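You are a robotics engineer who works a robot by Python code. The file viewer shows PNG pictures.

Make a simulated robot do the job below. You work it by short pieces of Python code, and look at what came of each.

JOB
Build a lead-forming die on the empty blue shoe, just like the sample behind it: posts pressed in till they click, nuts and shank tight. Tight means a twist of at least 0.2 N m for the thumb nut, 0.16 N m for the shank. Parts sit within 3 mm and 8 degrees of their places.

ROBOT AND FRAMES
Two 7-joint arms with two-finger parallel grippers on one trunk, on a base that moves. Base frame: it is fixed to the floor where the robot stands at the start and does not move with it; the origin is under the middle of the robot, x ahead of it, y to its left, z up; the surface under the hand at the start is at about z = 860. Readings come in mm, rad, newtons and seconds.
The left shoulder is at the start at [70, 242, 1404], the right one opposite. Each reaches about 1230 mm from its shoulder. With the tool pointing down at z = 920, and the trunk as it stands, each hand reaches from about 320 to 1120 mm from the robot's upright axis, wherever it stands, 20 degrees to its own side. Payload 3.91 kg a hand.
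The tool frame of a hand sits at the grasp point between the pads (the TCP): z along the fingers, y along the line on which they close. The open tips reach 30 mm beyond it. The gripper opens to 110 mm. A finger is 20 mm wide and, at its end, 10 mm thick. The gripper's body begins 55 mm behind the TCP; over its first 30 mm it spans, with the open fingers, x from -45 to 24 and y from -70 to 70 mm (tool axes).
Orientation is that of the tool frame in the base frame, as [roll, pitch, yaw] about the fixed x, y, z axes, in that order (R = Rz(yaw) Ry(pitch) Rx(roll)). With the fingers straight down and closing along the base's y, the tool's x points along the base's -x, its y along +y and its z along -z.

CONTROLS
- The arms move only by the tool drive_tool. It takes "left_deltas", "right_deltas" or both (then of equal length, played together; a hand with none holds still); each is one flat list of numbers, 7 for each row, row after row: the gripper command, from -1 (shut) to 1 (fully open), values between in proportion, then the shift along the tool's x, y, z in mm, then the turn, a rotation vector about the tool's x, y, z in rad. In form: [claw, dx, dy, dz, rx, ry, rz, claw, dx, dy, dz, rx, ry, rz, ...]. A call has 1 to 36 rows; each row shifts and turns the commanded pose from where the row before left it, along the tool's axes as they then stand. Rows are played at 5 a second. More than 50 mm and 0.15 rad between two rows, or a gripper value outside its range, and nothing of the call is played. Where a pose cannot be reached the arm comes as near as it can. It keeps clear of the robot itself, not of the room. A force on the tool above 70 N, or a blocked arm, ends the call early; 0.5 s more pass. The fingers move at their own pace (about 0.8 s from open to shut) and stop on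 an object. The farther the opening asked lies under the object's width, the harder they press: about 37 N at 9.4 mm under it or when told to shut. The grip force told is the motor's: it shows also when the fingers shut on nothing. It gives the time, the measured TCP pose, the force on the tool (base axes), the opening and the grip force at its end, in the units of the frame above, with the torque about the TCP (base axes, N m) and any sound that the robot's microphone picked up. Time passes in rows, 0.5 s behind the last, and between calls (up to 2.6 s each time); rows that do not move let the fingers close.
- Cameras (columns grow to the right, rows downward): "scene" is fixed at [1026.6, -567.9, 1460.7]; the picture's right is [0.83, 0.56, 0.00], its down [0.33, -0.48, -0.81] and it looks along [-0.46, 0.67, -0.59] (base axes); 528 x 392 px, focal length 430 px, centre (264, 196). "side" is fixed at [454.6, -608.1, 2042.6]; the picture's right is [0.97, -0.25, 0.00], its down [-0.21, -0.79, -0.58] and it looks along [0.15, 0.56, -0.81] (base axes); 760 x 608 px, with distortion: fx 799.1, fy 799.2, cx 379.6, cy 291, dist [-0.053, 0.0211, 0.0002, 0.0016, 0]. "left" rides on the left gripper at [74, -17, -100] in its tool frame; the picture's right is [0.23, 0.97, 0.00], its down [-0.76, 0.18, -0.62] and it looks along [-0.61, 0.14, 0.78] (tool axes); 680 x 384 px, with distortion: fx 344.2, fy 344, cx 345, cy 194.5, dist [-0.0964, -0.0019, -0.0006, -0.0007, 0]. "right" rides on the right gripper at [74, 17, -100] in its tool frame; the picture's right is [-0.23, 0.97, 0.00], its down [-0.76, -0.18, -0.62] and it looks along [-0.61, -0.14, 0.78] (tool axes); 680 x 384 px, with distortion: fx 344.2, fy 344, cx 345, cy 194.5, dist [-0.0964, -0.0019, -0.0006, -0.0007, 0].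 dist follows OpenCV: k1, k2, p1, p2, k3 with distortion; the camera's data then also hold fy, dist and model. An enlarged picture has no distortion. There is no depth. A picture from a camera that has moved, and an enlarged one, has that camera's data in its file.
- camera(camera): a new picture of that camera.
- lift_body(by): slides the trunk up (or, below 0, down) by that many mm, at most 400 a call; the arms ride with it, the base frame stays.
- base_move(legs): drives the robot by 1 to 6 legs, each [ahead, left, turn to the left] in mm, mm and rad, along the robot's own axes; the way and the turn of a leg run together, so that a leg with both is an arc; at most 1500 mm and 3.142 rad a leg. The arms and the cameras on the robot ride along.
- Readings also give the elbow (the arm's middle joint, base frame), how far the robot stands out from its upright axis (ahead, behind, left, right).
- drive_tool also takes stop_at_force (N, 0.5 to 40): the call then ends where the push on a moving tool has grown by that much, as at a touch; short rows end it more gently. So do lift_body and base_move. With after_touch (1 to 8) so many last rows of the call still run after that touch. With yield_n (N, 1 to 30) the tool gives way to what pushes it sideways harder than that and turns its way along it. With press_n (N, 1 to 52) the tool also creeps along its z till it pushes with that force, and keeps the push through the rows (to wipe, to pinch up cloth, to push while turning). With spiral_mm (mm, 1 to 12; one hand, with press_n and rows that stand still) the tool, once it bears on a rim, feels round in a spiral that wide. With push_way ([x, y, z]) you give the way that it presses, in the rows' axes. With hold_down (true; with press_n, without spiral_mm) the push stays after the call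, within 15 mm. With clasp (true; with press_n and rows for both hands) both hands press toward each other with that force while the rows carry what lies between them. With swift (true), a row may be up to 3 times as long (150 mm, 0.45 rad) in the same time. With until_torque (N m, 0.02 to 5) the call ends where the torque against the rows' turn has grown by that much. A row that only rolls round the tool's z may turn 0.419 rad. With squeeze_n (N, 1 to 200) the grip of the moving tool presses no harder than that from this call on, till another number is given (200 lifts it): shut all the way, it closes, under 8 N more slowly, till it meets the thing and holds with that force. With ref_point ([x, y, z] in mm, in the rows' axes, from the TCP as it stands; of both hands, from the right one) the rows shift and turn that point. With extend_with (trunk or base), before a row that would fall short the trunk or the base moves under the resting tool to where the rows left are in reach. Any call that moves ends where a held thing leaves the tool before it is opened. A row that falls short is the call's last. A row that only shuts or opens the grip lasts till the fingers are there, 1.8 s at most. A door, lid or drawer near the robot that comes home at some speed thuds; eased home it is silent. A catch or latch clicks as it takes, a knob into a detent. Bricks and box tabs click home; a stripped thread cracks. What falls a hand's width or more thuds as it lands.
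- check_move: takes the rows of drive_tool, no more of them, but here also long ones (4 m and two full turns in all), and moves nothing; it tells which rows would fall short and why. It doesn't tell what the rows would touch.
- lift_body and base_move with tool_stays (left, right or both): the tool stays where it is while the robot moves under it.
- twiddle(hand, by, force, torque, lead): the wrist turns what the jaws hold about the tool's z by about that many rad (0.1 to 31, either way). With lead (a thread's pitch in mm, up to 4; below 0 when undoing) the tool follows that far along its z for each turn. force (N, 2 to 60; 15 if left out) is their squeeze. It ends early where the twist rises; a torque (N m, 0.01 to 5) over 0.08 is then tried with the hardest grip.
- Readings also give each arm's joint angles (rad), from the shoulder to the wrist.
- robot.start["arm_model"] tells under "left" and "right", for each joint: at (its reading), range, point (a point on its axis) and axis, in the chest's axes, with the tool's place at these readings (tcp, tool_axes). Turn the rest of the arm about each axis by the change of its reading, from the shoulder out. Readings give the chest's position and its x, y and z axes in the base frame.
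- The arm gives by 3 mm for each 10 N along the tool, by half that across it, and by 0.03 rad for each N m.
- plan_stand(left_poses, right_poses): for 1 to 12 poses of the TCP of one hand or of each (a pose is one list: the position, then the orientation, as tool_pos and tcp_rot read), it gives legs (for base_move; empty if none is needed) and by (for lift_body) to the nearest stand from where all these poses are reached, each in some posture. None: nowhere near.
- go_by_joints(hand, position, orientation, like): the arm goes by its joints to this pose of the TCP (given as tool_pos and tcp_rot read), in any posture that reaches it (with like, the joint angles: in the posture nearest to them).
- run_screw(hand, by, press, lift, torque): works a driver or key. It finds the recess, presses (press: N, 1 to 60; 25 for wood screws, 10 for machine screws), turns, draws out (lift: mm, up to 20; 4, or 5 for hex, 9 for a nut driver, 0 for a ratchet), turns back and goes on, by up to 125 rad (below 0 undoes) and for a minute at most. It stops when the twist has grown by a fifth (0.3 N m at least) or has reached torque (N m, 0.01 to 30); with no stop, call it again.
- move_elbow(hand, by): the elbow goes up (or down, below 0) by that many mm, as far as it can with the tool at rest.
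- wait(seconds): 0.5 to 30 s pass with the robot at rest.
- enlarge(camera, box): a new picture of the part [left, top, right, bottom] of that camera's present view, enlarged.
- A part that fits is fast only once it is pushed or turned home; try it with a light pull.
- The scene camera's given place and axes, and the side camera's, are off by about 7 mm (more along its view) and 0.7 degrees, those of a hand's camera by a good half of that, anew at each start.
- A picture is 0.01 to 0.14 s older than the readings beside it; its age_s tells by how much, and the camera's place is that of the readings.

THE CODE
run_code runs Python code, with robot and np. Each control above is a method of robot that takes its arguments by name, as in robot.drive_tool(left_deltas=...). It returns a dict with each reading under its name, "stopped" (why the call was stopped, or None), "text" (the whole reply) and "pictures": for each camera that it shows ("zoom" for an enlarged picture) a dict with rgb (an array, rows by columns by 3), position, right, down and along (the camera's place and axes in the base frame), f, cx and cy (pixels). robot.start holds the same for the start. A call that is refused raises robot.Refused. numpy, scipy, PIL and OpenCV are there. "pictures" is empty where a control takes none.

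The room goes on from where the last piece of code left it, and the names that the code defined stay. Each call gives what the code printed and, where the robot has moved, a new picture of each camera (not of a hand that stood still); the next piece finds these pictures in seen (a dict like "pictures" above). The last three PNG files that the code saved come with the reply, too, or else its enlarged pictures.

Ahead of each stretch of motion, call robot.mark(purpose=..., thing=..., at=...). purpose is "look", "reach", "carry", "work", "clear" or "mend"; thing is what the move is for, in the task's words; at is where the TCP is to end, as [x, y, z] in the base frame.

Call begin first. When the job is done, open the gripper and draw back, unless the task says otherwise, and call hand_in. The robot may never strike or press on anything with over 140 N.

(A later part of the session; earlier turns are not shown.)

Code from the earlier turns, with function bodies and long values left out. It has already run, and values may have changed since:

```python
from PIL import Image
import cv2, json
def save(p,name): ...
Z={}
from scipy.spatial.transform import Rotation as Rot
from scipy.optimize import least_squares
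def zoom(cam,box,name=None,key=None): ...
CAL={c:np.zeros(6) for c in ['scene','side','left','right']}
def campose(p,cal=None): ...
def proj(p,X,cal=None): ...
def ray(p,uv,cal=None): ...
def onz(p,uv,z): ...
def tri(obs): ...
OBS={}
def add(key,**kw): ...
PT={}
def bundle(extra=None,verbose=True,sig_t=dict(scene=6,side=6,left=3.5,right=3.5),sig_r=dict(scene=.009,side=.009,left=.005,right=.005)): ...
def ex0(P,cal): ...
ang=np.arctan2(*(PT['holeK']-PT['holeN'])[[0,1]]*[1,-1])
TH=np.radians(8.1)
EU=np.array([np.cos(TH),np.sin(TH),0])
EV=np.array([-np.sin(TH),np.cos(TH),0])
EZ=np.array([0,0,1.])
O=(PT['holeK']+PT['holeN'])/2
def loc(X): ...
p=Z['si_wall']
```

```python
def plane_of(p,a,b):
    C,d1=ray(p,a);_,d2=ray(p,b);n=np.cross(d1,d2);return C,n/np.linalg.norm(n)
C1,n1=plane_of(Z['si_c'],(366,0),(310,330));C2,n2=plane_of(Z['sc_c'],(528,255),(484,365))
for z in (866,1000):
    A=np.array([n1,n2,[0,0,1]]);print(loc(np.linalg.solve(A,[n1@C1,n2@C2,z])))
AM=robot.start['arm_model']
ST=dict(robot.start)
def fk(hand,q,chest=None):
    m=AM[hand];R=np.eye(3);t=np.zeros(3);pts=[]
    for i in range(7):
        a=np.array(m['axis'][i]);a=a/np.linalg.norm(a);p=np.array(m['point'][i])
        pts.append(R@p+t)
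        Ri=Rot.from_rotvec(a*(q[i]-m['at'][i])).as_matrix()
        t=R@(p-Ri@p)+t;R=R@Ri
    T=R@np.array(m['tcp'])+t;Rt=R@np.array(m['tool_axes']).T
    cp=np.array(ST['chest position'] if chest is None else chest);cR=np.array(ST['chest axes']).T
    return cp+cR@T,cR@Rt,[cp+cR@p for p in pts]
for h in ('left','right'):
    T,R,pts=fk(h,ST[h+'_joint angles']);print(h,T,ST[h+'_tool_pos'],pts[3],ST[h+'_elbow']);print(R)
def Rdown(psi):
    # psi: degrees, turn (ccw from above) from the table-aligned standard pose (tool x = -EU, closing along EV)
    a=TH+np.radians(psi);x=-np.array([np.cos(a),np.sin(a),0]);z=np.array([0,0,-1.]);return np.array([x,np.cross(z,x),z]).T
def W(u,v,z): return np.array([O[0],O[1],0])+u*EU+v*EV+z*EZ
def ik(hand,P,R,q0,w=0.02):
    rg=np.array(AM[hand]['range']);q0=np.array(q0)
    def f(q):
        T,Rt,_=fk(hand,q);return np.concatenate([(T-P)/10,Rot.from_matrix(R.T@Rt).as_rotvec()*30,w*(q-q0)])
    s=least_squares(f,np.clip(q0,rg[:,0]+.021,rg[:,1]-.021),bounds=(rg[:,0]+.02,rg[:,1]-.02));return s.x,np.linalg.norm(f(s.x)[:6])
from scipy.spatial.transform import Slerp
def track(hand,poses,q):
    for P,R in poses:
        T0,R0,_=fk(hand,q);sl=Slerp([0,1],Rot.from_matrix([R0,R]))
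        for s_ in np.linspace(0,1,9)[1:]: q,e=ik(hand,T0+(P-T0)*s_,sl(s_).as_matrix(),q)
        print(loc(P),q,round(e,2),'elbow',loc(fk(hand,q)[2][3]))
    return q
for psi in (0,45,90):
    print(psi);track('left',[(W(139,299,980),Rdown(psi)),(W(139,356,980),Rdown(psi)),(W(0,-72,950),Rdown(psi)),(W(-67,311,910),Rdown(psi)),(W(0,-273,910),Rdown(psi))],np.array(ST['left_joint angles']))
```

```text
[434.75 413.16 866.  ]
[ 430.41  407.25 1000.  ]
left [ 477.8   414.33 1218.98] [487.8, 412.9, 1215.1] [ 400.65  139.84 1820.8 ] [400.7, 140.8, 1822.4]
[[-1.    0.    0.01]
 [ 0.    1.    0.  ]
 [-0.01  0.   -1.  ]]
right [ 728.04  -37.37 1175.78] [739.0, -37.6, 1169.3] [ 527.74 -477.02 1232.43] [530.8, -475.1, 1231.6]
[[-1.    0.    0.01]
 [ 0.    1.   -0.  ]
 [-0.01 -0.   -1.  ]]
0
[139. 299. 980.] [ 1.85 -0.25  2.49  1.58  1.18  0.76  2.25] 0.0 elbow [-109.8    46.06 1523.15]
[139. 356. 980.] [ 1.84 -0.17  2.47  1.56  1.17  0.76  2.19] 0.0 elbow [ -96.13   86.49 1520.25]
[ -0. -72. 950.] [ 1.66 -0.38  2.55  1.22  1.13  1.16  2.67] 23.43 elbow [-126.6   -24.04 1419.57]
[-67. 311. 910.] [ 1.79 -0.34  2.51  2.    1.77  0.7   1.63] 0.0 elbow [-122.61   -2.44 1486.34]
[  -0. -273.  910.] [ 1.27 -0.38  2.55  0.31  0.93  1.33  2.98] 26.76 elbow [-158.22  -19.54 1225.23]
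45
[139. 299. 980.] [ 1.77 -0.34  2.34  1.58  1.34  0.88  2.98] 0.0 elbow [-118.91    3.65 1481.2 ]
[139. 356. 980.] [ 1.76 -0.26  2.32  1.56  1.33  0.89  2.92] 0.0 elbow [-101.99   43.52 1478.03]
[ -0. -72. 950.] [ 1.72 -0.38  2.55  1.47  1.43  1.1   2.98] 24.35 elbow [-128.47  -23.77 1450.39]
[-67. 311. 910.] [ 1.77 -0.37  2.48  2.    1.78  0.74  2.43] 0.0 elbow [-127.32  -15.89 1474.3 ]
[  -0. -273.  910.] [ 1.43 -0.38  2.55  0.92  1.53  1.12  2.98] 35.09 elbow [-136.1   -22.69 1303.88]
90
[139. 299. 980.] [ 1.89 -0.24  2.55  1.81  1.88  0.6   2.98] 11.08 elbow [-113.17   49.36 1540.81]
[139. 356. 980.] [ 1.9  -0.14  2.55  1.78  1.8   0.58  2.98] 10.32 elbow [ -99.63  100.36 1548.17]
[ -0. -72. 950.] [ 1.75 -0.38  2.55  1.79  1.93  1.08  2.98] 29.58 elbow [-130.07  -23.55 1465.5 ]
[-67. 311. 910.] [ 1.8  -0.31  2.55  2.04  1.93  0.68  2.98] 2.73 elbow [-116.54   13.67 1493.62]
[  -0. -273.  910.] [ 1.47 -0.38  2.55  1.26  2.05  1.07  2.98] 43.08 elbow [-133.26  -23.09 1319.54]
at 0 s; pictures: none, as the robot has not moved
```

```python
rng=np.random.default_rng(0)
def scan(hand,P,R,n=40):
    rg=np.array(AM[hand]['range']);out=[]
    for i in range(n):
        q,e=ik(hand,P,R,rng.uniform(rg[:,0],rg[:,1]),w=0.002)
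        if e<0.05: out.append(q)
    out.sort(key=lambda q:(np.sign(q[5]),loc(fk(hand,q)[2][3])[1]))
    for q in out: print('  ',q,'elbow',loc(fk(hand,q)[2][3]))
    return out
for nm,P in [('postN',W(139,356,960)),('holeK',W(0,-72,920)),('sprN',W(-67,311,905))]:
    print(nm);scan('left',P,Rdown(90),30)
```

```text
postN
   [ 0.94 -0.38  1.14  1.54 -0.98 -1.69  0.72] elbow [-210.82    0.08 1111.19]
   [ 1.62 -0.33  2.14  1.54 -1.64 -1.02  0.54] elbow [-110.85    8.01 1408.86]
   [ 1.83 -0.15  2.5   1.54 -1.99 -0.73  0.63] elbow [ -91.27   97.77 1511.7 ]
   [ 0.46  0.43 -0.03  1.54  0.44 -1.99  1.73] elbow [-327.46  416.48  978.66]
   [ 1.77  0.89 -2.39  1.54  1.75 -0.92  2.25] elbow [-195.44  578.86 1448.38]
   [ 1.53 -0.38  2.    1.54  1.6   1.13 -2.61] elbow [-121.95  -12.58 1366.02]
   [ 1.85 -0.11  2.55  1.54  1.09  0.69 -2.48] elbow [ -90.06  113.8  1523.44]
   [ 0.46  0.43 -0.03  1.54 -2.7   1.99 -1.41] elbow [-327.52  416.41  978.59]
   [ 0.52  0.69 -0.36  1.54 -2.35  1.82 -1.17] elbow [-321.68  524.94 1050.5 ]
   [ 0.62  0.83 -0.61  1.54 -2.16  1.69 -1.05] elbow [-309.28  575.8  1112.6 ]
   [ 1.72  0.93 -2.3   1.54 -1.45  0.97 -0.88] elbow [-203.87  590.34 1429.54]
   [ 0.89  0.98 -1.06  1.54 -1.93  1.48 -0.95] elbow [-283.29  618.09 1210.26]
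   [ 1.02  1.01 -1.27  1.54 -1.85  1.39 -0.92] elbow [-271.63  625.1  1248.04]
   [ 1.29  1.03 -1.66  1.54 -1.71  1.24 -0.88] elbow [-248.73  625.89 1315.72]
holeK
   [ 0.47  0.18 -0.61  1.71  0.43 -1.99  2.4 ] elbow [-329.69  263.54  938.77]
   [ 0.51  0.23 -0.68  1.71  0.53 -1.95  2.47] elbow [-309.13  289.73  954.47]
   [ 0.57  0.3  -0.78  1.71  0.63 -1.9   2.56] elbow [-283.25  319.05  977.93]
   [ 1.28  0.51 -1.76  1.71  1.27 -1.29  2.98] elbow [-110.65  392.97 1258.7 ]
   [ 1.28  0.51 -1.76  1.71  1.27 -1.29  2.98] elbow [-110.65  392.97 1258.7 ]
   [ 1.28  0.51 -1.76  1.71  1.27 -1.29  2.98] elbow [-110.65  392.97 1258.7 ]
   [ 1.28  0.51 -1.76  1.71  1.27 -1.29  2.98] elbow [-110.65  392.97 1258.7 ]
   [ 0.91  0.49 -1.27  1.71  1.   -1.61  2.83] elbow [-181.68  394.44 1110.58]
   [ 1.25  0.52 -1.71  1.71  1.24 -1.32  2.97] elbow [-116.01  395.96 1244.59]
   [ 1.82  0.17 -2.55  1.71 -1.35  0.63 -0.13] elbow [ -74.16  223.62 1507.12]
   [ 1.61  0.39 -2.2   1.71 -1.63  0.96 -0.09] elbow [ -73.76  329.42 1399.88]
   [ 1.48  0.45 -2.02  1.71 -1.74  1.1  -0.11] elbow [ -84.89  363.2  1342.4 ]
   [ 1.36  0.5  -1.86  1.71 -1.82  1.22 -0.14] elbow [ -99.39  383.94 1291.29]
sprN
   [ 1.75 -0.38  2.46  2.   -1.35 -0.76  0.08] elbow [-128.77  -21.43 1464.07]
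   [ 0.33 -0.38  0.68  2.   -0.54 -1.97  0.87] elbow [-441.59   23.09  929.55]
   [ 0.33 -0.38  0.68  2.   -0.54 -1.97  0.87] elbow [-441.59   23.09  929.55]
   [ 0.33 -0.38  0.68  2.   -0.54 -1.97  0.87] elbow [-441.59   23.09  929.55]
   [ 0.31 -0.36  0.65  2.   -0.51 -1.99  0.9 ] elbow [-447.42   35.06  922.59]
   [ 0.05  0.47 -0.02  2.    0.51 -1.99  1.93] elbow [-512.81  459.71  922.54]
   [ 0.05  0.47 -0.02  2.    0.51 -1.99  1.93] elbow [-512.81  459.71  922.54]
   [-1.13  2.5   0.15  2.    1.46 -0.4   2.87] elbow [-153.62  484.27 1556.54]
   [ 1.22  1.19 -1.78  2.    1.2  -1.14  2.61] elbow [-322.42  681.22 1314.67]
   [ 0.78  1.18 -1.26  2.    1.12 -1.3   2.54] elbow [-364.62  685.62 1242.14]
   [ 0.33 -0.38  0.68  2.    2.6   1.97 -2.27] elbow [-441.68   23.09  929.52]
   [ 0.05  0.47 -0.02  2.   -2.63  1.99 -1.21] elbow [-512.9   459.6   922.47]
   [-1.12  2.55  0.12  2.   -1.67  0.35 -0.26] elbow [-146.22  465.56 1564.48]
   [-1.12  2.55  0.12  2.   -1.67  0.35 -0.26] elbow [-146.23  465.59 1564.47]
   [ 1.8   1.   -2.55  2.   -1.82  0.81 -0.4 ] elbow [-239.88  625.51 1444.  ]
   [ 1.8   1.   -2.55  2.   -1.82  0.81 -0.4 ] elbow [-239.88  625.51 1443.99]
   [ 1.62  1.1  -2.3   2.   -1.87  0.95 -0.45] elbow [-273.53  655.87 1393.36]
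   [ 1.57  1.12 -2.23  2.   -1.88  0.98 -0.46] elbow [-281.41  661.42 1381.09]
   [ 0.33  1.04 -0.68  2.   -2.14  1.53 -0.73] elbow [-421.23  662.28 1137.09]
   [ 0.42  1.09 -0.8   2.   -2.11  1.47 -0.69] elbow [-407.34  671.65 1163.87]
   [ 1.4   1.17 -2.01  2.   -1.91  1.07 -0.5 ] elbow [-303.15  673.8  1346.45]
   [ 1.22  1.19 -1.79  2.   -1.94  1.14 -0.53] elbow [-321.7   681.02 1315.98]
   [ 1.21  1.19 -1.78  2.   -1.94  1.14 -0.53] elbow [-322.58  681.29 1314.52]
   [ 0.66  1.16 -1.11  2.   -2.04  1.35 -0.63] elbow [-377.08  683.66 1219.96]
at 0 s; pictures: none, as the robot has not moved
```

```python
Z['r_floor']=zoom('right',[0,0,220,200],'z1.png')
Z['sc_floor']=zoom('scene',[0,190,270,392],'z2.png')
Z['si_floor']=zoom('side',[380,330,760,608],'z3.png')
p=Z['s_right']
print('caster',onz(p,(15,75),30),onz(p,(0,20),60), 'img corners floor',onz(p,(0,0),0),onz(p,(100,0),0),onz(p,(0,85),0))
p=Z['s_scene']
print('floor seen',[onz(p,uv,0) for uv in [(0,200),(0,390),(50,390),(45,330),(180,270)]])
print('cart',onz(p,(135,300),900),onz(p,(70,390),900))
```

```text
caster [  717.82 -1401.25    30.  ] [  506.73 -1291.6     60.  ] img corners floor [  430.75 -1307.46     0.  ] [ 605.68 -884.64    0.  ] [  726.94 -1548.95     0.  ]
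floor seen [array([-1281.55,   223.4 ,     0.  ]), array([-197.  , -399.07,    0.  ]), array([ -50.79, -300.01,    0.  ]), array([-291.98, -157.98,    0.  ]), array([-71.75, 392.81,   0.  ])]
cart [ 591.72 -291.56  900.  ] [ 637.02 -450.25  900.  ]
at 0 s; pictures: z1.png, z2.png, z3.png
```

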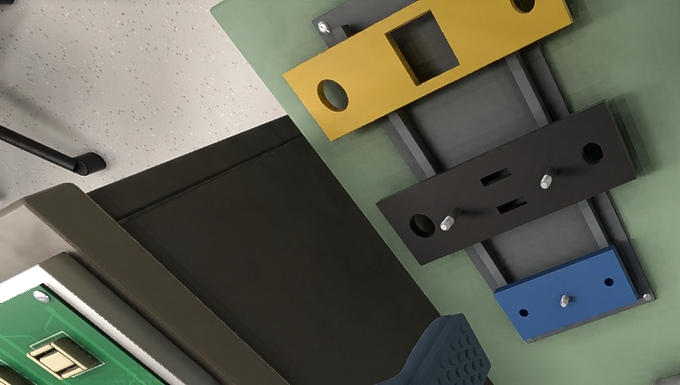

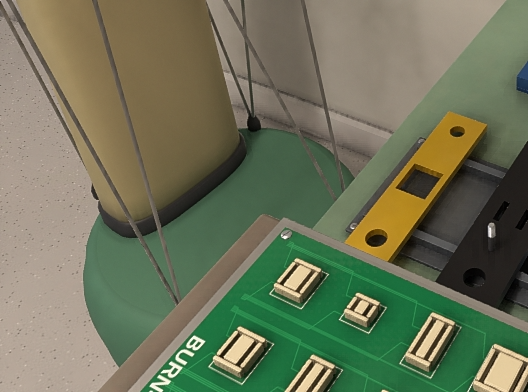

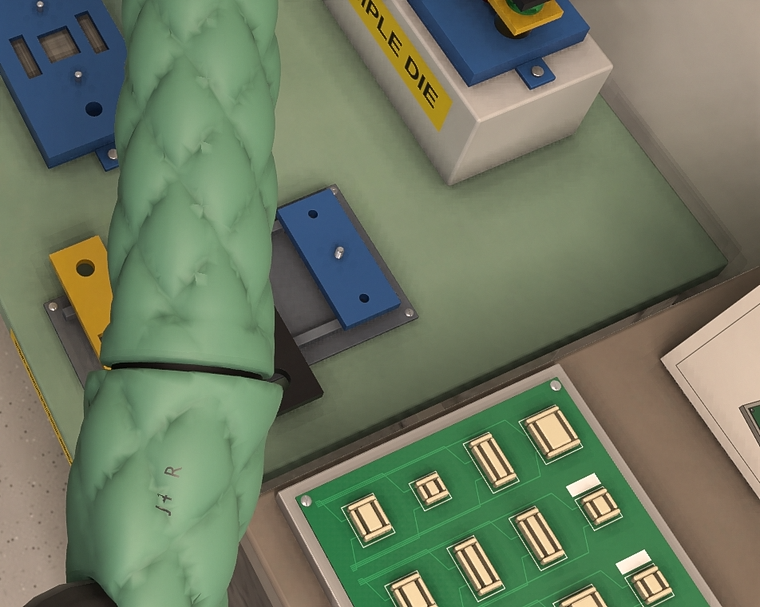

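```python
X=tri([('sc_floor',(286,234)),('si_floor',(305,500)),('r_floor',(41,296))]);print(X,loc(X))
zc=X[2]-12
print('cab corner',loc(onz(Z['sc_floor'],(263,214),zc)),loc(onz(Z['r_floor'],(28,197),zc)),loc(onz(Z['sc_floor'],(100,390),zc)),onz(Z['sc_floor'],(100,390),zc))
print('cab base',loc(onz(Z['r_floor'],(290,116),0)),loc(onz(Z['r_floor'],(85,195),0)))
print('card',loc(onz(Z['si_floor'],(662,357),zc)))
Z['r_cab']=zoom('right',[0,100,200,384],'z1.png')
Z['si_left']=zoom('side',[0,300,420,608],'z2.png')
```

```text
[ 722.6  -361.07 1035.65] [ -45.17 -461.41 1035.65]
cab corner [ -77.16 -448.13 1023.65] [ -83.12 -428.16 1023.65] [ -77.31 -585.07 1023.65] [ 708.2  -488.03 1023.65]
cab base [-104.53 -994.21    0.  ] [ -150.55 -1595.71     0.  ]
card [ 228.02 -471.45 1023.65]
at 0 s; pictures: z1.png, z2.png
```

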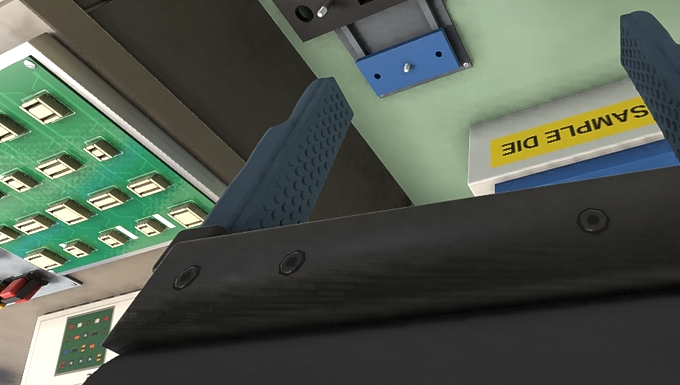

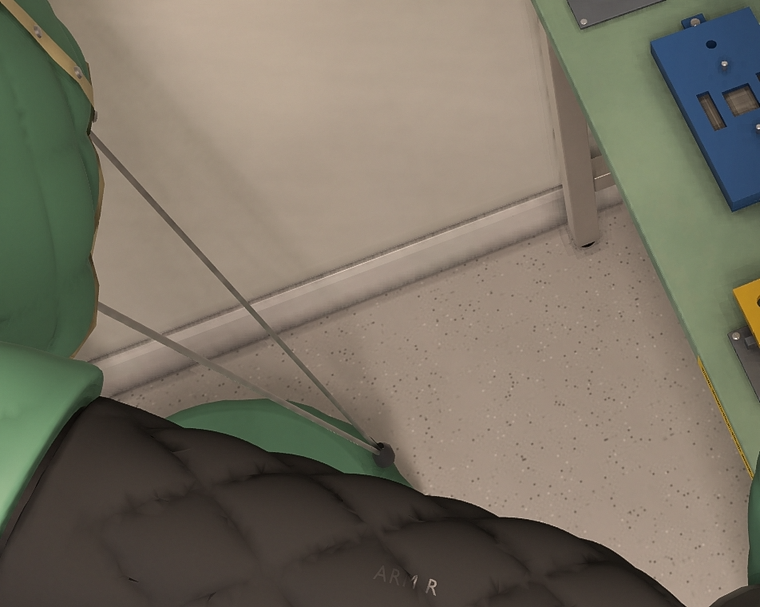

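```python
BASE=[0.,0.,0.,0.]
def fk(hand,q,base=None):
    b=BASE if base is None else base
    m=AM[hand];R=np.eye(3);t=np.zeros(3);pts=[]
    for i in range(7):
        a=np.array(m['axis'][i]);a=a/np.linalg.norm(a);p=np.array(m['point'][i])
        pts.append(R@p+t)
        Ri=Rot.from_rotvec(a*(q[i]-m['at'][i])).as_matrix()
        t=R@(p-Ri@p)+t;R=R@Ri
    T=R@np.array(m['tcp'])+t;Rt=R@np.array(m['tool_axes']).T
    Rb=Rot.from_euler('z',b[2]).as_matrix()
    cp=Rb@np.array(ST['chest position'])+[b[0],b[1],b[3]];cR=Rb@np.array(ST['chest axes']).T
    return cp+cR@T,cR@Rt,[cp+cR@p for p in pts]
def ik3(P,R,j3,q0=(1.2,.8,-1.2,1.3,-1.8,1.4,-.5)):
    q0=np.array(q0);rg=np.array(AM['left']['range'])
    def f(q):
        T,Rt,_=fk('left',q);return np.concatenate([(T-P)/10,Rot.from_matrix(R.T@Rt).as_rotvec()*30,[(q[2]-j3)*1]])
    s=least_squares(f,q0,bounds=(rg[:,0],rg[:,1]));return s.x,np.linalg.norm(f(s.x)[:6])
keyp=dict(postN=(139,356,970),postNup=(139,356,1080),sprN=(-67,311,905),bushK=(-17,329,905),red1=(62,350,905),shoe=(0,0,920),shoeup=(0,-72,1080),yel=(-70,-273,910),top=(119,-273,910))
for b in [(0,-350,0,0),(50,-400,0.1,0),(80,-420,0.2,0),(100,-450,0.14,0)]:
    BASE[:]=b;print(b)
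    for n,p in keyp.items():
        o=[]
        for j3 in(-1.1,-1.7):
            q,e=ik3(W(*p),Rdown(90),j3);o.append(f"{q} e{e:.1f} el{loc(fk('left',q)[2][3]).round()}")
        print('  ',n,*o)
BASE[:]=[0,0,0,0]
```

```text
(0, -350, 0, 0)
   postN [ 0.99  1.09 -1.1   0.96 -1.75  1.38 -1.6 ] e0.0 el[-348.  305. 1263.] [ 1.32  1.11 -1.7   0.96 -1.45  1.21 -1.59] e0.0 el[-329.  308. 1330.]
   postNup [ 1.1   1.15 -1.1   1.06 -1.75  1.51 -1.56] e0.0 el[-359.  325. 1306.] [ 1.47  1.18 -1.7   1.06 -1.49  1.36 -1.55] e0.0 el[-350.  328. 1374.]
   sprN [ 0.62  1.43 -1.1   1.56 -1.7   1.1  -1.3 ] e0.0 el[-504.  396. 1324.] [ 1.15  1.44 -1.7   1.56 -1.63  1.03 -1.29] e0.0 el[-486.  394. 1356.]
   bushK [ 0.7   1.35 -1.1   1.42 -1.69  1.16 -1.38] e0.0 el[-472.  380. 1297.] [ 1.18  1.36 -1.7   1.42 -1.57  1.05 -1.37] e0.0 el[-449.  379. 1343.]
   red1 [ 0.81  1.2  -1.1   1.16 -1.71  1.25 -1.51] e0.0 el[-411.  343. 1259.] [ 1.21  1.22 -1.7   1.16 -1.49  1.09 -1.5 ] e0.0 el[-384.  344. 1322.]
   shoe [ 0.78  1.08 -1.1   1.74 -1.96  1.39 -0.82] e0.0 el[-381.  308. 1213.] [ 1.24  1.12 -1.7   1.74 -1.8   1.18 -0.75] e0.0 el[-338.  311. 1310.]
   shoeup [ 1.    1.06 -1.1   1.89 -1.84  1.61 -0.67] e0.0 el[-339.  297. 1258.] [ 1.47  1.1  -1.7   1.89 -1.69  1.38 -0.63] e0.0 el[-316.  303. 1370.]
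   yel [ 0.74  0.72 -1.1   1.87 -2.17  1.61 -0.44] e0.0 el[-310.  167. 1099.] [ 1.2   0.78 -1.7   1.87 -1.95  1.29 -0.26] e0.0 el[-228.  177. 1252.]
   top [ 0.92  0.56 -1.1   1.39 -2.12  1.55 -0.72] e0.0 el[-234.   81. 1128.] [ 1.28  0.61 -1.7   1.39 -1.76  1.24 -0.6 ] e0.0 el[-176.   95. 1267.]
(50, -400, 0.1, 0)
   postN [ 1.02  1.02 -1.1   0.91 -1.79  1.39 -1.68] e0.0 el[-344.  266. 1255.] [ 1.32  1.05 -1.7   0.91 -1.46  1.22 -1.67] e0.0 el[-326.  271. 1325.]
   postNup [ 1.13  1.09 -1.1   1.02 -1.78  1.53 -1.64] e0.0 el[-356.  286. 1299.] [ 1.47  1.11 -1.7   1.02 -1.49  1.36 -1.63] e0.0 el[-347.  291. 1371.]
   sprN [ 0.66  1.38 -1.1   1.52 -1.71  1.14 -1.39] e0.0 el[-518.  354. 1307.] [ 1.17  1.4  -1.7   1.52 -1.62  1.04 -1.38] e0.0 el[-497.  355. 1348.]
   bushK [ 0.74  1.29 -1.1   1.38 -1.72  1.2  -1.47] e0.0 el[-482.  339. 1281.] [ 1.19  1.31 -1.7   1.38 -1.57  1.07 -1.46] e0.0 el[-456.  341. 1335.]
   red1 [ 0.85  1.14 -1.1   1.12 -1.74  1.27 -1.59] e0.0 el[-413.  302. 1247.] [ 1.22  1.16 -1.7   1.12 -1.49  1.11 -1.59] e0.0 el[-386.  306. 1315.]
   shoe [ 0.78  1.07 -1.1   1.76 -1.97  1.4  -0.89] e0.0 el[-402.  282. 1208.] [ 1.23  1.1  -1.7   1.76 -1.82  1.18 -0.81] e0.0 el[-358.  289. 1307.]
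   shoeup [ 0.99  1.05 -1.1   1.92 -1.85  1.62 -0.73] e0.0 el[-360.  276. 1254.] [ 1.47  1.09 -1.7   1.92 -1.69  1.38 -0.68] e0.0 el[-337.  285. 1369.]
   yel [ 0.71  0.72 -1.1   1.94 -2.2   1.63 -0.49] e0.0 el[-331.  154. 1090.] [ 1.18  0.78 -1.7   1.94 -1.98  1.31 -0.3 ] e0.0 el[-245.  173. 1245.]
   top [ 0.89  0.55 -1.1   1.47 -2.14  1.58 -0.75] e0.0 el[-243.   72. 1116.] [ 1.27  0.6  -1.7   1.47 -1.79  1.25 -0.61] e0.0 el[-182.   93. 1263.]
(80, -420, 0.2, 0)
   postN [ 1.06  0.92 -1.1   0.88 -1.84  1.42 -1.73] e0.0 el[-342.  245. 1245.] [ 1.34  0.95 -1.7   0.88 -1.47  1.24 -1.71] e0.0 el[-325.  254. 1319.]
   postNup [ 1.16  0.98 -1.1   0.98 -1.82  1.55 -1.68] e0.0 el[-353.  266. 1289.] [ 1.47  1.01 -1.7   0.98 -1.5   1.37 -1.66] e0.0 el[-345.  274. 1368.]
   sprN [ 0.72  1.29 -1.1   1.5  -1.77  1.21 -1.44] e0.0 el[-532.  335. 1279.] [ 1.19  1.31 -1.7   1.5  -1.64  1.07 -1.42] e0.0 el[-505.  339. 1336.]
   bushK [ 0.79  1.2  -1.1   1.35 -1.77  1.25 -1.52] e0.0 el[-491.  319. 1257.] [ 1.22  1.23 -1.7   1.35 -1.59  1.09 -1.5 ] e0.0 el[-462.  325. 1324.]
   red1 [ 0.9   1.04 -1.1   1.08 -1.8   1.31 -1.64] e0.0 el[-415.  282. 1230.] [ 1.24  1.07 -1.7   1.08 -1.51  1.13 -1.62] e0.0 el[-388.  290. 1306.]
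   shoe [ 0.79  0.99 -1.1   1.76 -2.    1.44 -0.94] e0.0 el[-418.  265. 1188.] [ 1.24  1.03 -1.7   1.76 -1.83  1.2  -0.85] e0.0 el[-370.  279. 1299.]
   shoeup [ 1.    0.97 -1.1   1.92 -1.87  1.66 -0.77] e0.0 el[-372.  261. 1238.] [ 1.47  1.02 -1.7   1.92 -1.7   1.39 -0.71] e0.0 el[-347.  275. 1366.]
   yel [ 0.7   0.66 -1.1   1.95 -2.23  1.67 -0.54] e0.0 el[-353.  139. 1071.] [ 1.18  0.72 -1.7   1.95 -2.    1.33 -0.33] e0.0 el[-260.  170. 1234.]
   top [ 0.88  0.48 -1.1   1.49 -2.18  1.61 -0.78] e0.0 el[-255.   60. 1101.] [ 1.27  0.54 -1.7   1.49 -1.81  1.27 -0.63] e0.0 el[-189.   89. 1256.]
(100, -450, 0.14, 0)
   postN [ 1.02  1.03 -1.1   0.89 -1.77  1.39 -1.76] e0.0 el[-335.  228. 1258.] [ 1.32  1.06 -1.7   0.89 -1.44  1.22 -1.75] e0.0 el[-318.  234. 1325.]
   postNup [ 1.13  1.1  -1.1   1.   -1.77  1.52 -1.72] e0.0 el[-349.  248. 1301.] [ 1.47  1.13 -1.7   1.   -1.49  1.36 -1.71] e0.0 el[-340.  253. 1372.]
   sprN [ 0.65  1.4  -1.1   1.49 -1.68  1.12 -1.49] e0.0 el[-516.  308. 1316.] [ 1.16  1.42 -1.7   1.49 -1.59  1.03 -1.49] e0.0 el[-497.  309. 1352.]
   bushK [ 0.73  1.31 -1.1   1.34 -1.69  1.18 -1.56] e0.0 el[-478.  295. 1288.] [ 1.19  1.33 -1.7   1.34 -1.55  1.06 -1.56] e0.0 el[-454.  297. 1338.]
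   red1 [ 0.85  1.15 -1.1   1.09 -1.72  1.26 -1.68] e0.0 el[-405.  261. 1251.] [ 1.22  1.18 -1.7   1.09 -1.47  1.1  -1.68] e0.0 el[-379.  266. 1316.]
   shoe [ 0.75  1.13 -1.1   1.8  -1.95  1.36 -0.95] e0.0 el[-414.  256. 1226.] [ 1.22  1.17 -1.7   1.8  -1.82  1.17 -0.88] e0.0 el[-374.  263. 1315.]
   shoeup [ 0.97  1.13 -1.1   1.97 -1.83  1.59 -0.79] e0.0 el[-379.  255. 1270.] [ 1.46  1.17 -1.7   1.97 -1.7   1.38 -0.74] e0.0 el[-358.  263. 1371.]
   yel [ 0.67  0.81 -1.1   2.02 -2.19  1.61 -0.51] e0.0 el[-342.  147. 1103.] [ 1.16  0.86 -1.7   2.02 -2.02  1.3  -0.33] e0.0 el[-257.  167. 1247.]
   top [ 0.86  0.62 -1.1   1.58 -2.13  1.58 -0.75] e0.0 el[-246.   69. 1117.] [ 1.26  0.68 -1.7   1.58 -1.83  1.25 -0.61] e0.0 el[-182.   92. 1264.]
at 0 s; pictures: none, as the robot has not moved
```

```python
S={}
S['postK']=tri([('a',(524,515)),('sc_samp',(339,138))])
S['nutK']=tri([('a',(482,355)),('c',(334,256)),('sc_samp',(371,21))])
S['shank']=tri([('a',(418,175)),('c',(380,70))])
S['topNn']=tri([('a',(180,164)),('c',(234,81))])
S['topKn']=tri([('b',(414,201)),('c',(191,318)),('sc_samp',(274,62))])
S['topKf']=tri([('b',(579,138)),('sc_samp',(432,97))])
S['blkNn']=tri([('a',(77,113)),('c',(217,68))])
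S['blkKn']=tri([('b',(474,366)),('sc_samp',(243,176))])
S['blkKf']=tri([('b',(655,296)),('sc_samp',(417,213))])
S['yelKn']=tri([('b',(454,443)),('sc_samp',(227,254))])
S['yelKf']=tri([('b',(594,386)),('sc_samp',(362,289))])
S['shKn']=tri([('b',(326,575)),('sc_samp',(104,302))])
for i,(a,b) in enumerate([((143,186),(208,99)),((178,175),(238,103)),((262,288),(224,167)),((226,302),(193,162))]): S['bar%d'%i]=tri([('b',a),('sc_samp',b)])
z0=S['shKn'][2]
for n in S: print(n,loc(S[n]),round(S[n][2]-z0,1))
def dia(key,px,X):
    C,R=campose(Z[key]);return px*((X-C)@R[:,2])/Z[key]['f']
for n,px in dict(postK=35,postN=27,red1=38,bushK=59,bushN=50,sprN=52,sprK=61,shank=52,nut1=49).items(): print(n,round(dia('si_tray',px,PT[n]),1))
print('inner',[round(dia('si_tray',px,PT[n]),1) for n,px in dict(red1=13,bushK=37,bushN=29,sprN=30,sprK=38,nut1=13).items()])
print('holes',[round(dia('si_shoe',px,PT[n]),1) for n,px in dict(holeK=42,holeN=30,pinK=17).items()])
p=Z['si_shoe']
for nm,l in dict(slotNear=[(267,259),(300,248),(351,346),(317,358)],slotFar=[(428,200),(461,189),(514,285),(482,296)]).items(): print(nm,[loc(onz(p,uv,884.7))[:2] for uv in l])
p=Z['sc_rack']
print('yel',[loc(onz(p,uv,887.6))[:2] for uv in [(166,28),(223,46),(115,107),(157,117),(130,159),(85,146)]])
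print('blk',[loc(onz(p,uv,889.6))[:2] for uv in [(287,68),(364,93),(248,161),(259,164),(242,193),(231,190),(281,175),(292,178),(276,208),(265,204)]])
print('top',[loc(onz(p,uv,889.7))[:2] for uv in [(409,160),(488,190),(422,337),(336,304)]])
```

```text
postK [ 307.93 -190.73 1073.78] 79.9
nutK [ 307.76 -159.3  1102.69] 108.8
shank [ 307.64 -119.43 1129.57] 135.7
topNn [ 283.38  -64.86 1085.86] 92.0
topKn [ 282.41 -173.85 1085.93] 92.0
topKf [ 331.69 -174.15 1088.1 ] 94.2
blkNn [ 281.26  -25.05 1065.16] 71.3
blkKn [ 281.93 -211.22 1062.77] 68.9
blkKf [ 334.14 -212.95 1068.13] 74.2
yelKn [ 285.62 -212.97 1027.86] 34.0
yelKf [ 328.94 -212.51 1029.23] 35.3
shKn [ 251.92 -219.56  993.9 ] 0.0
bar0 [ 270.33  -98.22 1005.67] 11.8
bar1 [ 280.95  -99.16 1007.59] 13.7
bar2 [ 280.94 -140.44 1006.68] 12.8
bar3 [ 270.04 -140.04 1004.96] 11.1
postK 17.4
postN 13.7
red1 19.8
bushK 30.1
bushN 24.8
sprN 26.1
sprK 29.7
shank 24.9
nut1 24.7
inner [np.float64(6.8), np.float64(18.9), np.float64(14.4), np.float64(15.1), np.float64(18.5), np.float64(6.5)]
holes [np.float64(14.5), np.float64(11.0), np.float64(5.9)]
slotNear [array([-37.8 ,  22.77]), array([-25.13,  22.33]), array([-25.35, -22.37]), array([-38.29, -22.09])]
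slotFar [array([25.44, 22.7 ]), array([38.36, 22.26]), array([ 38.04, -22.42]), array([ 25.66, -22.04])]
yel [array([ -90.15, -181.1 ]), array([ -48.32, -179.59]), array([ -83.61, -257.26]), array([ -56.17, -253.05]), array([ -53.98, -289.24]), array([ -83.3 , -292.39])]
blk [array([  -1.43, -181.27]), array([  51.06, -179.9 ]), array([  10.24, -261.36]), array([  17.07, -260.55]), array([  17.68, -284.24]), array([  11.02, -285.08]), array([  32.21, -262.35]), array([  38.9 , -261.56]), array([  39.81, -285.35]), array([  32.97, -285.54])]
top [array([  95.4 , -218.78]), array([ 144.23, -219.8 ]), array([ 142.74, -327.25]), array([  95.19, -328.6 ])]
at 0 s; pictures: none, as the robot has not moved
```

```python
an=[tri([('l1',a),('si_tray',b),('sc_tray',c)]) for a,b,c in [((322,237),(263,408),(129,162)),((432,259),(253,366),(150,139)),((415,347),(305,356),(189,150)),((309,322),(316,399),(168,174))]]
print([loc(a) for a in an],[np.linalg.norm(an[i]-an[i-1]) for i in range(4)])
def crop(p,box,name,k=4,gain=1.0,marks=None):
    im=np.asarray(p['rgb'])[box[1]:box[3],box[0]:box[2]].astype(float)
    im=(255*(im/255)**(1/gain)).clip(0,255).astype(np.uint8)
    im=cv2.resize(im,None,fx=k,fy=k,interpolation=cv2.INTER_CUBIC)
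    Image.fromarray(im).save(name);return im
Z['win']=zoom('side',[595,262,631,291],key='win')
save(Z['win'],'z1.png');print(Z['win']['f'])
crop(Z['a'],(200,360,360,560),'z2.png',4,1.5)
Z['sc_an']=zoom('scene',[315,135,403,200],'z3.png')
```

```text
[array([-39.49, 239.92, 888.68]), array([-35.29, 268.5 , 889.99]), array([ -8.45, 263.85, 890.79]), array([-12.95, 235.25, 888.72])] [np.float64(26.94730851319649), np.float64(28.916039805898325), np.float64(27.25249810118461), np.float64(29.02384896647401)]
11906.9
at 0 s; pictures: z1.png, z2.png, z3.png
```

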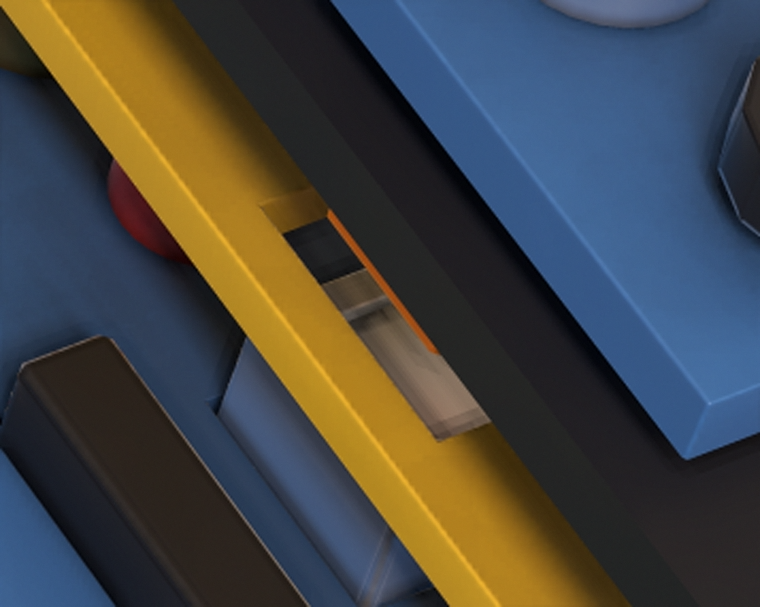

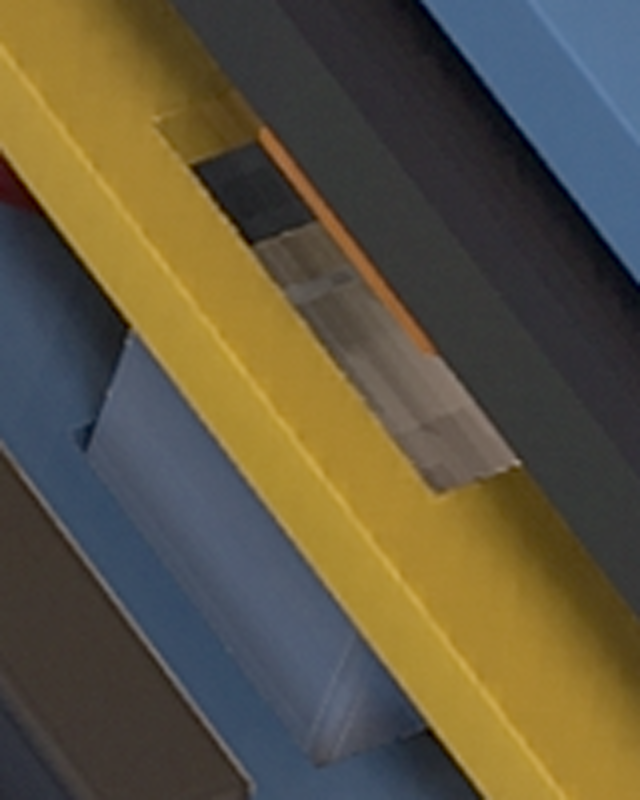

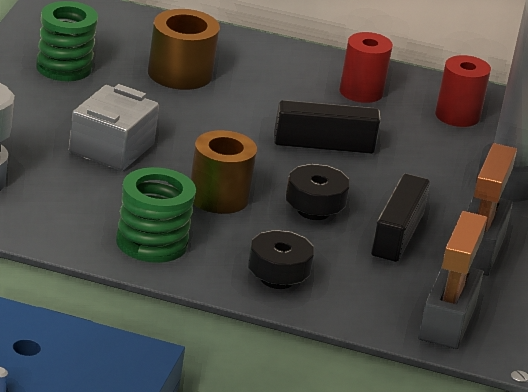

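```python
print('red thing',onz(Z['r_cab'],(20,290),1050))
def Rof(r,h='left'): return Rot.from_euler('xyz',r[h+'_tcp_rot']).as_matrix()
def Pof(r,h='left'): return np.array(r[h+'_tool_pos'],float)
def psi_of(R): return (np.degrees(np.arctan2(-R[1,0],-R[0,0])-TH)+90)%360-90
def rep(r):
    global LAST
    LAST=r;R=Rof(r)
    print('t',r['clock'],'stop',r['stopped'],'| tcp',loc(Pof(r)),'psi %.2f'%psi_of(R),'lean',np.degrees([R[:,2]@EU,R[:,2]@EV]),'| F',np.array([np.array(r['left_ft_force'])@e for e in (EU,EV,EZ)]),'M',r['left_moment'],'w',r['left_width'],'g',r['left_grip_force'])
    print('   q',r['left_joint angles'],'elbow',loc(r['left_elbow']).round(),'chest',r['chest position'])
    keys=('clock','left_','right_','trunk travel','robot x','stands out','chest ')
    ex=[l for l in r['text'].split('\n') if not l.startswith(keys)]
    if ex: print('   >>',ex)
    return r
robot.mark(purpose='reach',thing='thin guide post (stand clear of the wall)',at=[558,-27,1215])
r=rep(robot.base_move(legs=[[70,-440,0]]))
print(r['robot x, y, heading'],r['right_tool_pos'],r['right_ft_force'])
```

```text
red thing [ 953.96 -632.66 1050.  ]
t 3.3 stop None | tcp [-160.76  -99.03 1213.2 ] psi -7.72 lean [-0.17  0.06] | F [-0.35 -0.35 -0.3 ] M [0.0, -0.01, 0.04] w 110.2 g 0.0
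   q [2.527, -0.229, 2.548, 2.414, 1.1, 0.565, 1.71] elbow [-286. -359. 1821.] chest [84.7, -435.4, 1403.7]
[72.3, -435.1, 0.008] [811.1, -467.7, 1169.5] [0.0, -0.4, -0.5]
at 3 s; pictures: scene, right, left, side
```

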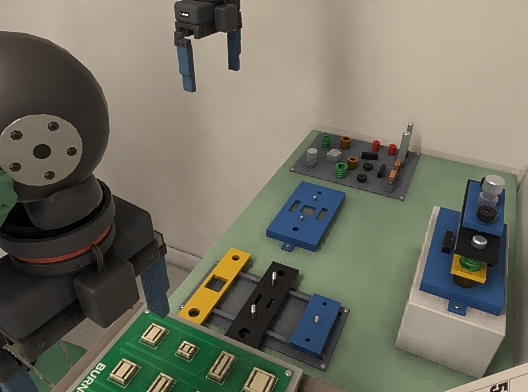

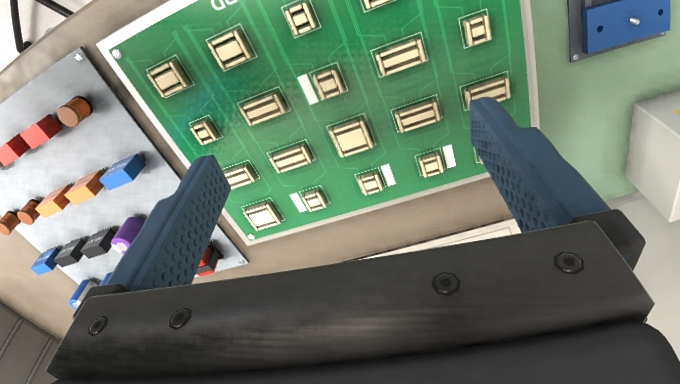

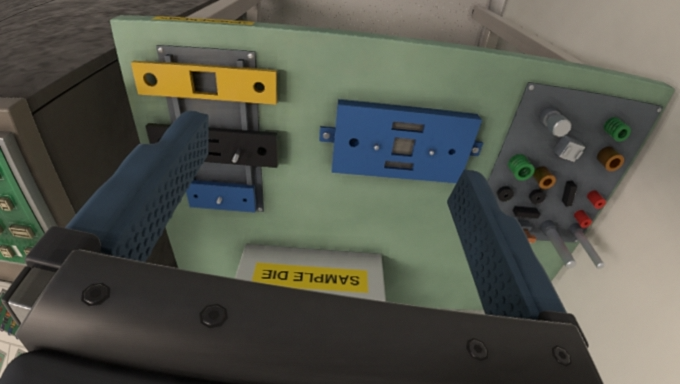

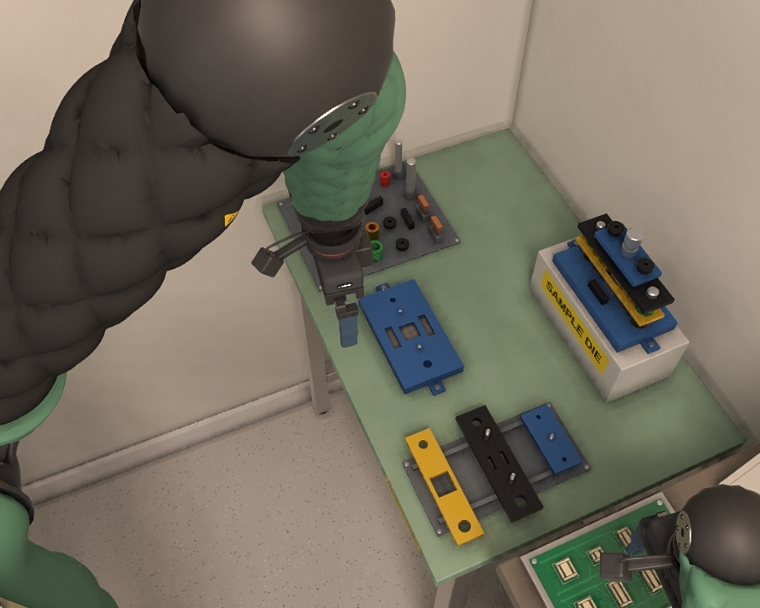

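```python
import time
from scipy.ndimage import map_coordinates,gaussian_filter
BASE[:]=[72.3,-432.3,0.005,0]
SZ=dict(scene=(528,392),side=(760,608),left=(680,384),right=(680,384))
NZ=[0];VIEW=[0]
def full(cam):
    r=robot.camera(camera=cam);p=dict(r['pictures'][cam]);p['cam']=cam;return p
def zat(pf,X,half,name=None):
    # enlargement around world point X, half = half height in mm
    C,R=campose(pf);d=(X-C)@R[:,2];w,h=SZ[pf['cam']]
    hh=max(half*pf['f']/d,h/12);hw=hh*w/h;c=proj(pf,X)
    b=np.array([c[0]-hw,c[1]-hh,c[0]+hw,c[1]+hh])
    b[[0,2]]+=max(0,-b[0])-max(0,b[2]-w);b[[1,3]]+=max(0,-b[1])-max(0,b[3]-h);b=np.clip(b,0,[w,h,w,h])
    NZ[0]+=1;k='k%d'%NZ[0];p=zoom(pf['cam'],b,name,k);p['key']=k;p['view']=VIEW[0];return p
def edges(p,pts,nrm,rng_,sig=1.2):
    im=p.get('sm')
    if im is None: im=p['sm']=gaussian_filter(np.sqrt(np.asarray(p['rgb']).astype(float)),(sig,sig,0))
    s=np.arange(-rng_,rng_+.01,.5)
    xs=pts[:,0,None]+nrm[:,0,None]*s-0.5;ys=pts[:,1,None]+nrm[:,1,None]*s-0.5
    pr=np.stack([map_coordinates(im[...,c],[ys,xs],order=1,mode='nearest') for c in range(3)],-1)
    g=np.linalg.norm(np.gradient(pr,axis=1),axis=2)
    return s,g
def circ(X,r,n=72,a0=0,a1=360):
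    a=np.radians(np.linspace(a0,a1,n,endpoint=False));return X+r*(np.outer(np.cos(a),EU)+np.outer(np.sin(a),EV))
def gradim(p,sig=1.3):
    if 'gx' not in p:
        im=np.sqrt(np.asarray(p['rgb']).astype(np.float32))
        p['gx']=gaussian_filter(im,(sig,sig,0),order=(0,1,0));p['gy']=gaussian_filter(im,(sig,sig,0),order=(1,0,0))
    return p['gx'],p['gy']
def score(p,pts,nrm):
    gx,gy=gradim(p);sh=pts.shape[:-1];x=pts[...,0].ravel()-.5;y=pts[...,1].ravel()-.5
    a=np.stack([map_coordinates(gx[...,c],[y,x],order=1) for c in range(3)],-1).reshape(sh+(3,));b=np.stack([map_coordinates(gy[...,c],[y,x],order=1) for c in range(3)],-1).reshape(sh+(3,))
    return np.sqrt(np.linalg.norm(a*nrm[...,0,None]+b*nrm[...,1,None],axis=-1)).mean(-1)
from scipy.optimize import minimize
def fitc(p,X,rs,srch=3.,dr=0.5,a0=0,a1=360,free_r=True):
    # horizontal concentric circles of radii rs at height X[2]; returns centre, radius offsets, score
    rs=np.atleast_1d(rs).astype(float);X=np.array(X,float)
    def geo(X,rs):
        P=np.concatenate([proj(p,circ(X,r,60,a0,a1)) for r in rs]);T=np.concatenate([proj(p,circ(X,r,60,a0+.5,a1+.5)) for r in rs])-P
        N=np.stack([T[:,1],-T[:,0]],1);return P,N/np.linalg.norm(N,axis=1)[:,None]
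    c0=proj(p,X);J=np.stack([proj(p,X+EU)-c0,proj(p,X+EV)-c0],1);pp=np.linalg.norm(J,axis=0).max()
    st=max(1.5/pp,srch/25);g=np.arange(-srch,srch+1e-6,st);D=np.array([(a,b) for a in g for b in g]);best=(-1,)
    for d in (np.arange(-dr,dr+1e-6,max(1.5/pp,dr/3)) if (free_r and dr>0) else [0]):
        P,N=geo(X,rs+d);sc=score(p,P[None]+(D@J.T)[:,None],N[None]);i=sc.argmax()
        if sc[i]>best[0]: best=(sc[i],D[i],d)
    def f(x): return -score(p,*geo(X+x[0]*EU+x[1]*EV,rs+(x[2:] if free_r else 0)))
    x0=np.r_[best[1],[best[2]]*len(rs)] if free_r else best[1]
    s=minimize(f,x0,method='Nelder-Mead',options=dict(initial_simplex=np.vstack([x0,x0+np.eye(len(x0))*1./pp]),xatol=.005,fatol=1e-5))
    Xn=X+s.x[0]*EU+s.x[1]*EV;rn=rs+(s.x[2:] if free_r else 0)
    return Xn,rn,-s.fun
def draw(im,p,curve,col=(255,0,255),dots=True):
    q=proj(p,curve)-.5
    for a in q: 
        if np.all(np.abs(a)<5000): cv2.circle(im,(int(round(a[0]*16)),int(round(a[1]*16))),10,col,-1,cv2.LINE_AA,4)
def tile(p,X,curves,half,label,size=240):
    im=np.ascontiguousarray((255*(np.asarray(p['rgb'])/255.)**.75).astype(np.uint8))
    for c in curves: draw(im,p,c)
    c=proj(p,X);hp=half*p['f']/((X-campose(p)[0])@campose(p)[1][:,2]);k=size/2/hp
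    o=cv2.warpAffine(im,np.array([[k,0,size/2-k*c[0]],[0,k,size/2-k*c[1]]]),(size,size),flags=cv2.INTER_CUBIC)
    cv2.putText(o,label,(3,14),0,.45,(255,255,0),1,cv2.LINE_AA);return o
def mosaic(ts,name,n=5):
    ts=list(ts)
    while len(ts)%n and len(ts)>n: ts.append(np.zeros_like(ts[0]))
    Image.fromarray(np.vstack([np.hstack(ts[i:i+n]) for i in range(0,len(ts),n)])).save(name)
RAD=dict(holeK=[7.3],holeN=[5.4],yN=[7.3],yK=[9.3],bN=[7.3],bK=[9.3],tN=[4],tK=[4],red1=[3.6,9.9],red2=[3.6,9.9],bushK=[9.4,15],bushN=[7.3,12.4],sprK=[9.3,15],sprN=[7.4,13],nut1=[3.3],nut2=[3.3])
def survey(cam,names,name='z1.png',srch=3.,store=True):
    VIEW[0]+=1;pf=full(cam);Z['f%d'%VIEW[0]]=pf;ts=[]
    for n in names:
        c=proj(pf,PT[n]);w,h=SZ[cam]
        if not(5<c[0]<w-5 and 5<c[1]<h-5): print(n,'out');continue
        p=zat(pf,PT[n],max(RAD[n])+8)
        X,rn,sc=fitc(p,PT[n],RAD[n],srch)
        print(n,p['key'],'shift',(loc(X)-loc(PT[n]))[:2],'r',rn,'sc %.2f'%sc)
        p['sig']=0.6
        if store: add(p['key'],**{n:tuple(proj(p,X))})
        ts.append(tile(p,X,[circ(X,r,24) for r in rn],max(RAD[n])+6,n+' '+p['key']))
        for k in('gx','gy'): p.pop(k)
    mosaic(ts,name);return pf
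t=time.time()
survey('left',['holeK','holeN','yN','yK','bN','tN','tK','red1','red2','bushK','bushN','sprK','sprN','nut1','nut2'],srch=7)
print(time.time()-t)
mosaic([np.asarray(Image.open('z1.png'))],'z1.png',1)
```

```text
holeK k1 shift [ 1.47 -3.15] r [7.19] sc 1.30
holeN k2 shift [ 1.75 -4.02] r [5.21] sc 1.30
yN k3 shift [ 1.02 -2.4 ] r [7.48] sc 1.49
yK k4 shift [ 1.02 -2.17] r [9.49] sc 1.45
bN k5 shift [ 1.16 -2.76] r [7.23] sc 1.09
tN k6 shift [ 0.19 -2.08] r [3.63] sc 1.43
tK k7 shift [ 0.29 -2.27] r [3.65] sc 1.44
red1 k8 shift [ 1.67 -5.95] r [3.36 9.85] sc 1.22
red2 k9 shift [ 1.45 -5.99] r [3.36 9.88] sc 1.19
bushK k10 shift [ 2.  -5.7] r [ 9.19 14.78] sc 1.31
bushN k11 shift [ 1.5  -5.33] r [ 7.23 12.83] sc 1.39
sprK k12 shift [ 1.71 -4.69] r [ 9.53 14.78] sc 1.09
sprN k13 shift [ 2.18 -5.45] r [ 7.54 12.8 ] sc 1.04
nut1 k14 shift [ 1.42 -4.86] r [3.04] sc 1.36
nut2 k15 shift [ 1.68 -4.38] r [3.03] sc 1.35
22.127148151397705
at 3 s; pictures: z1.png
```

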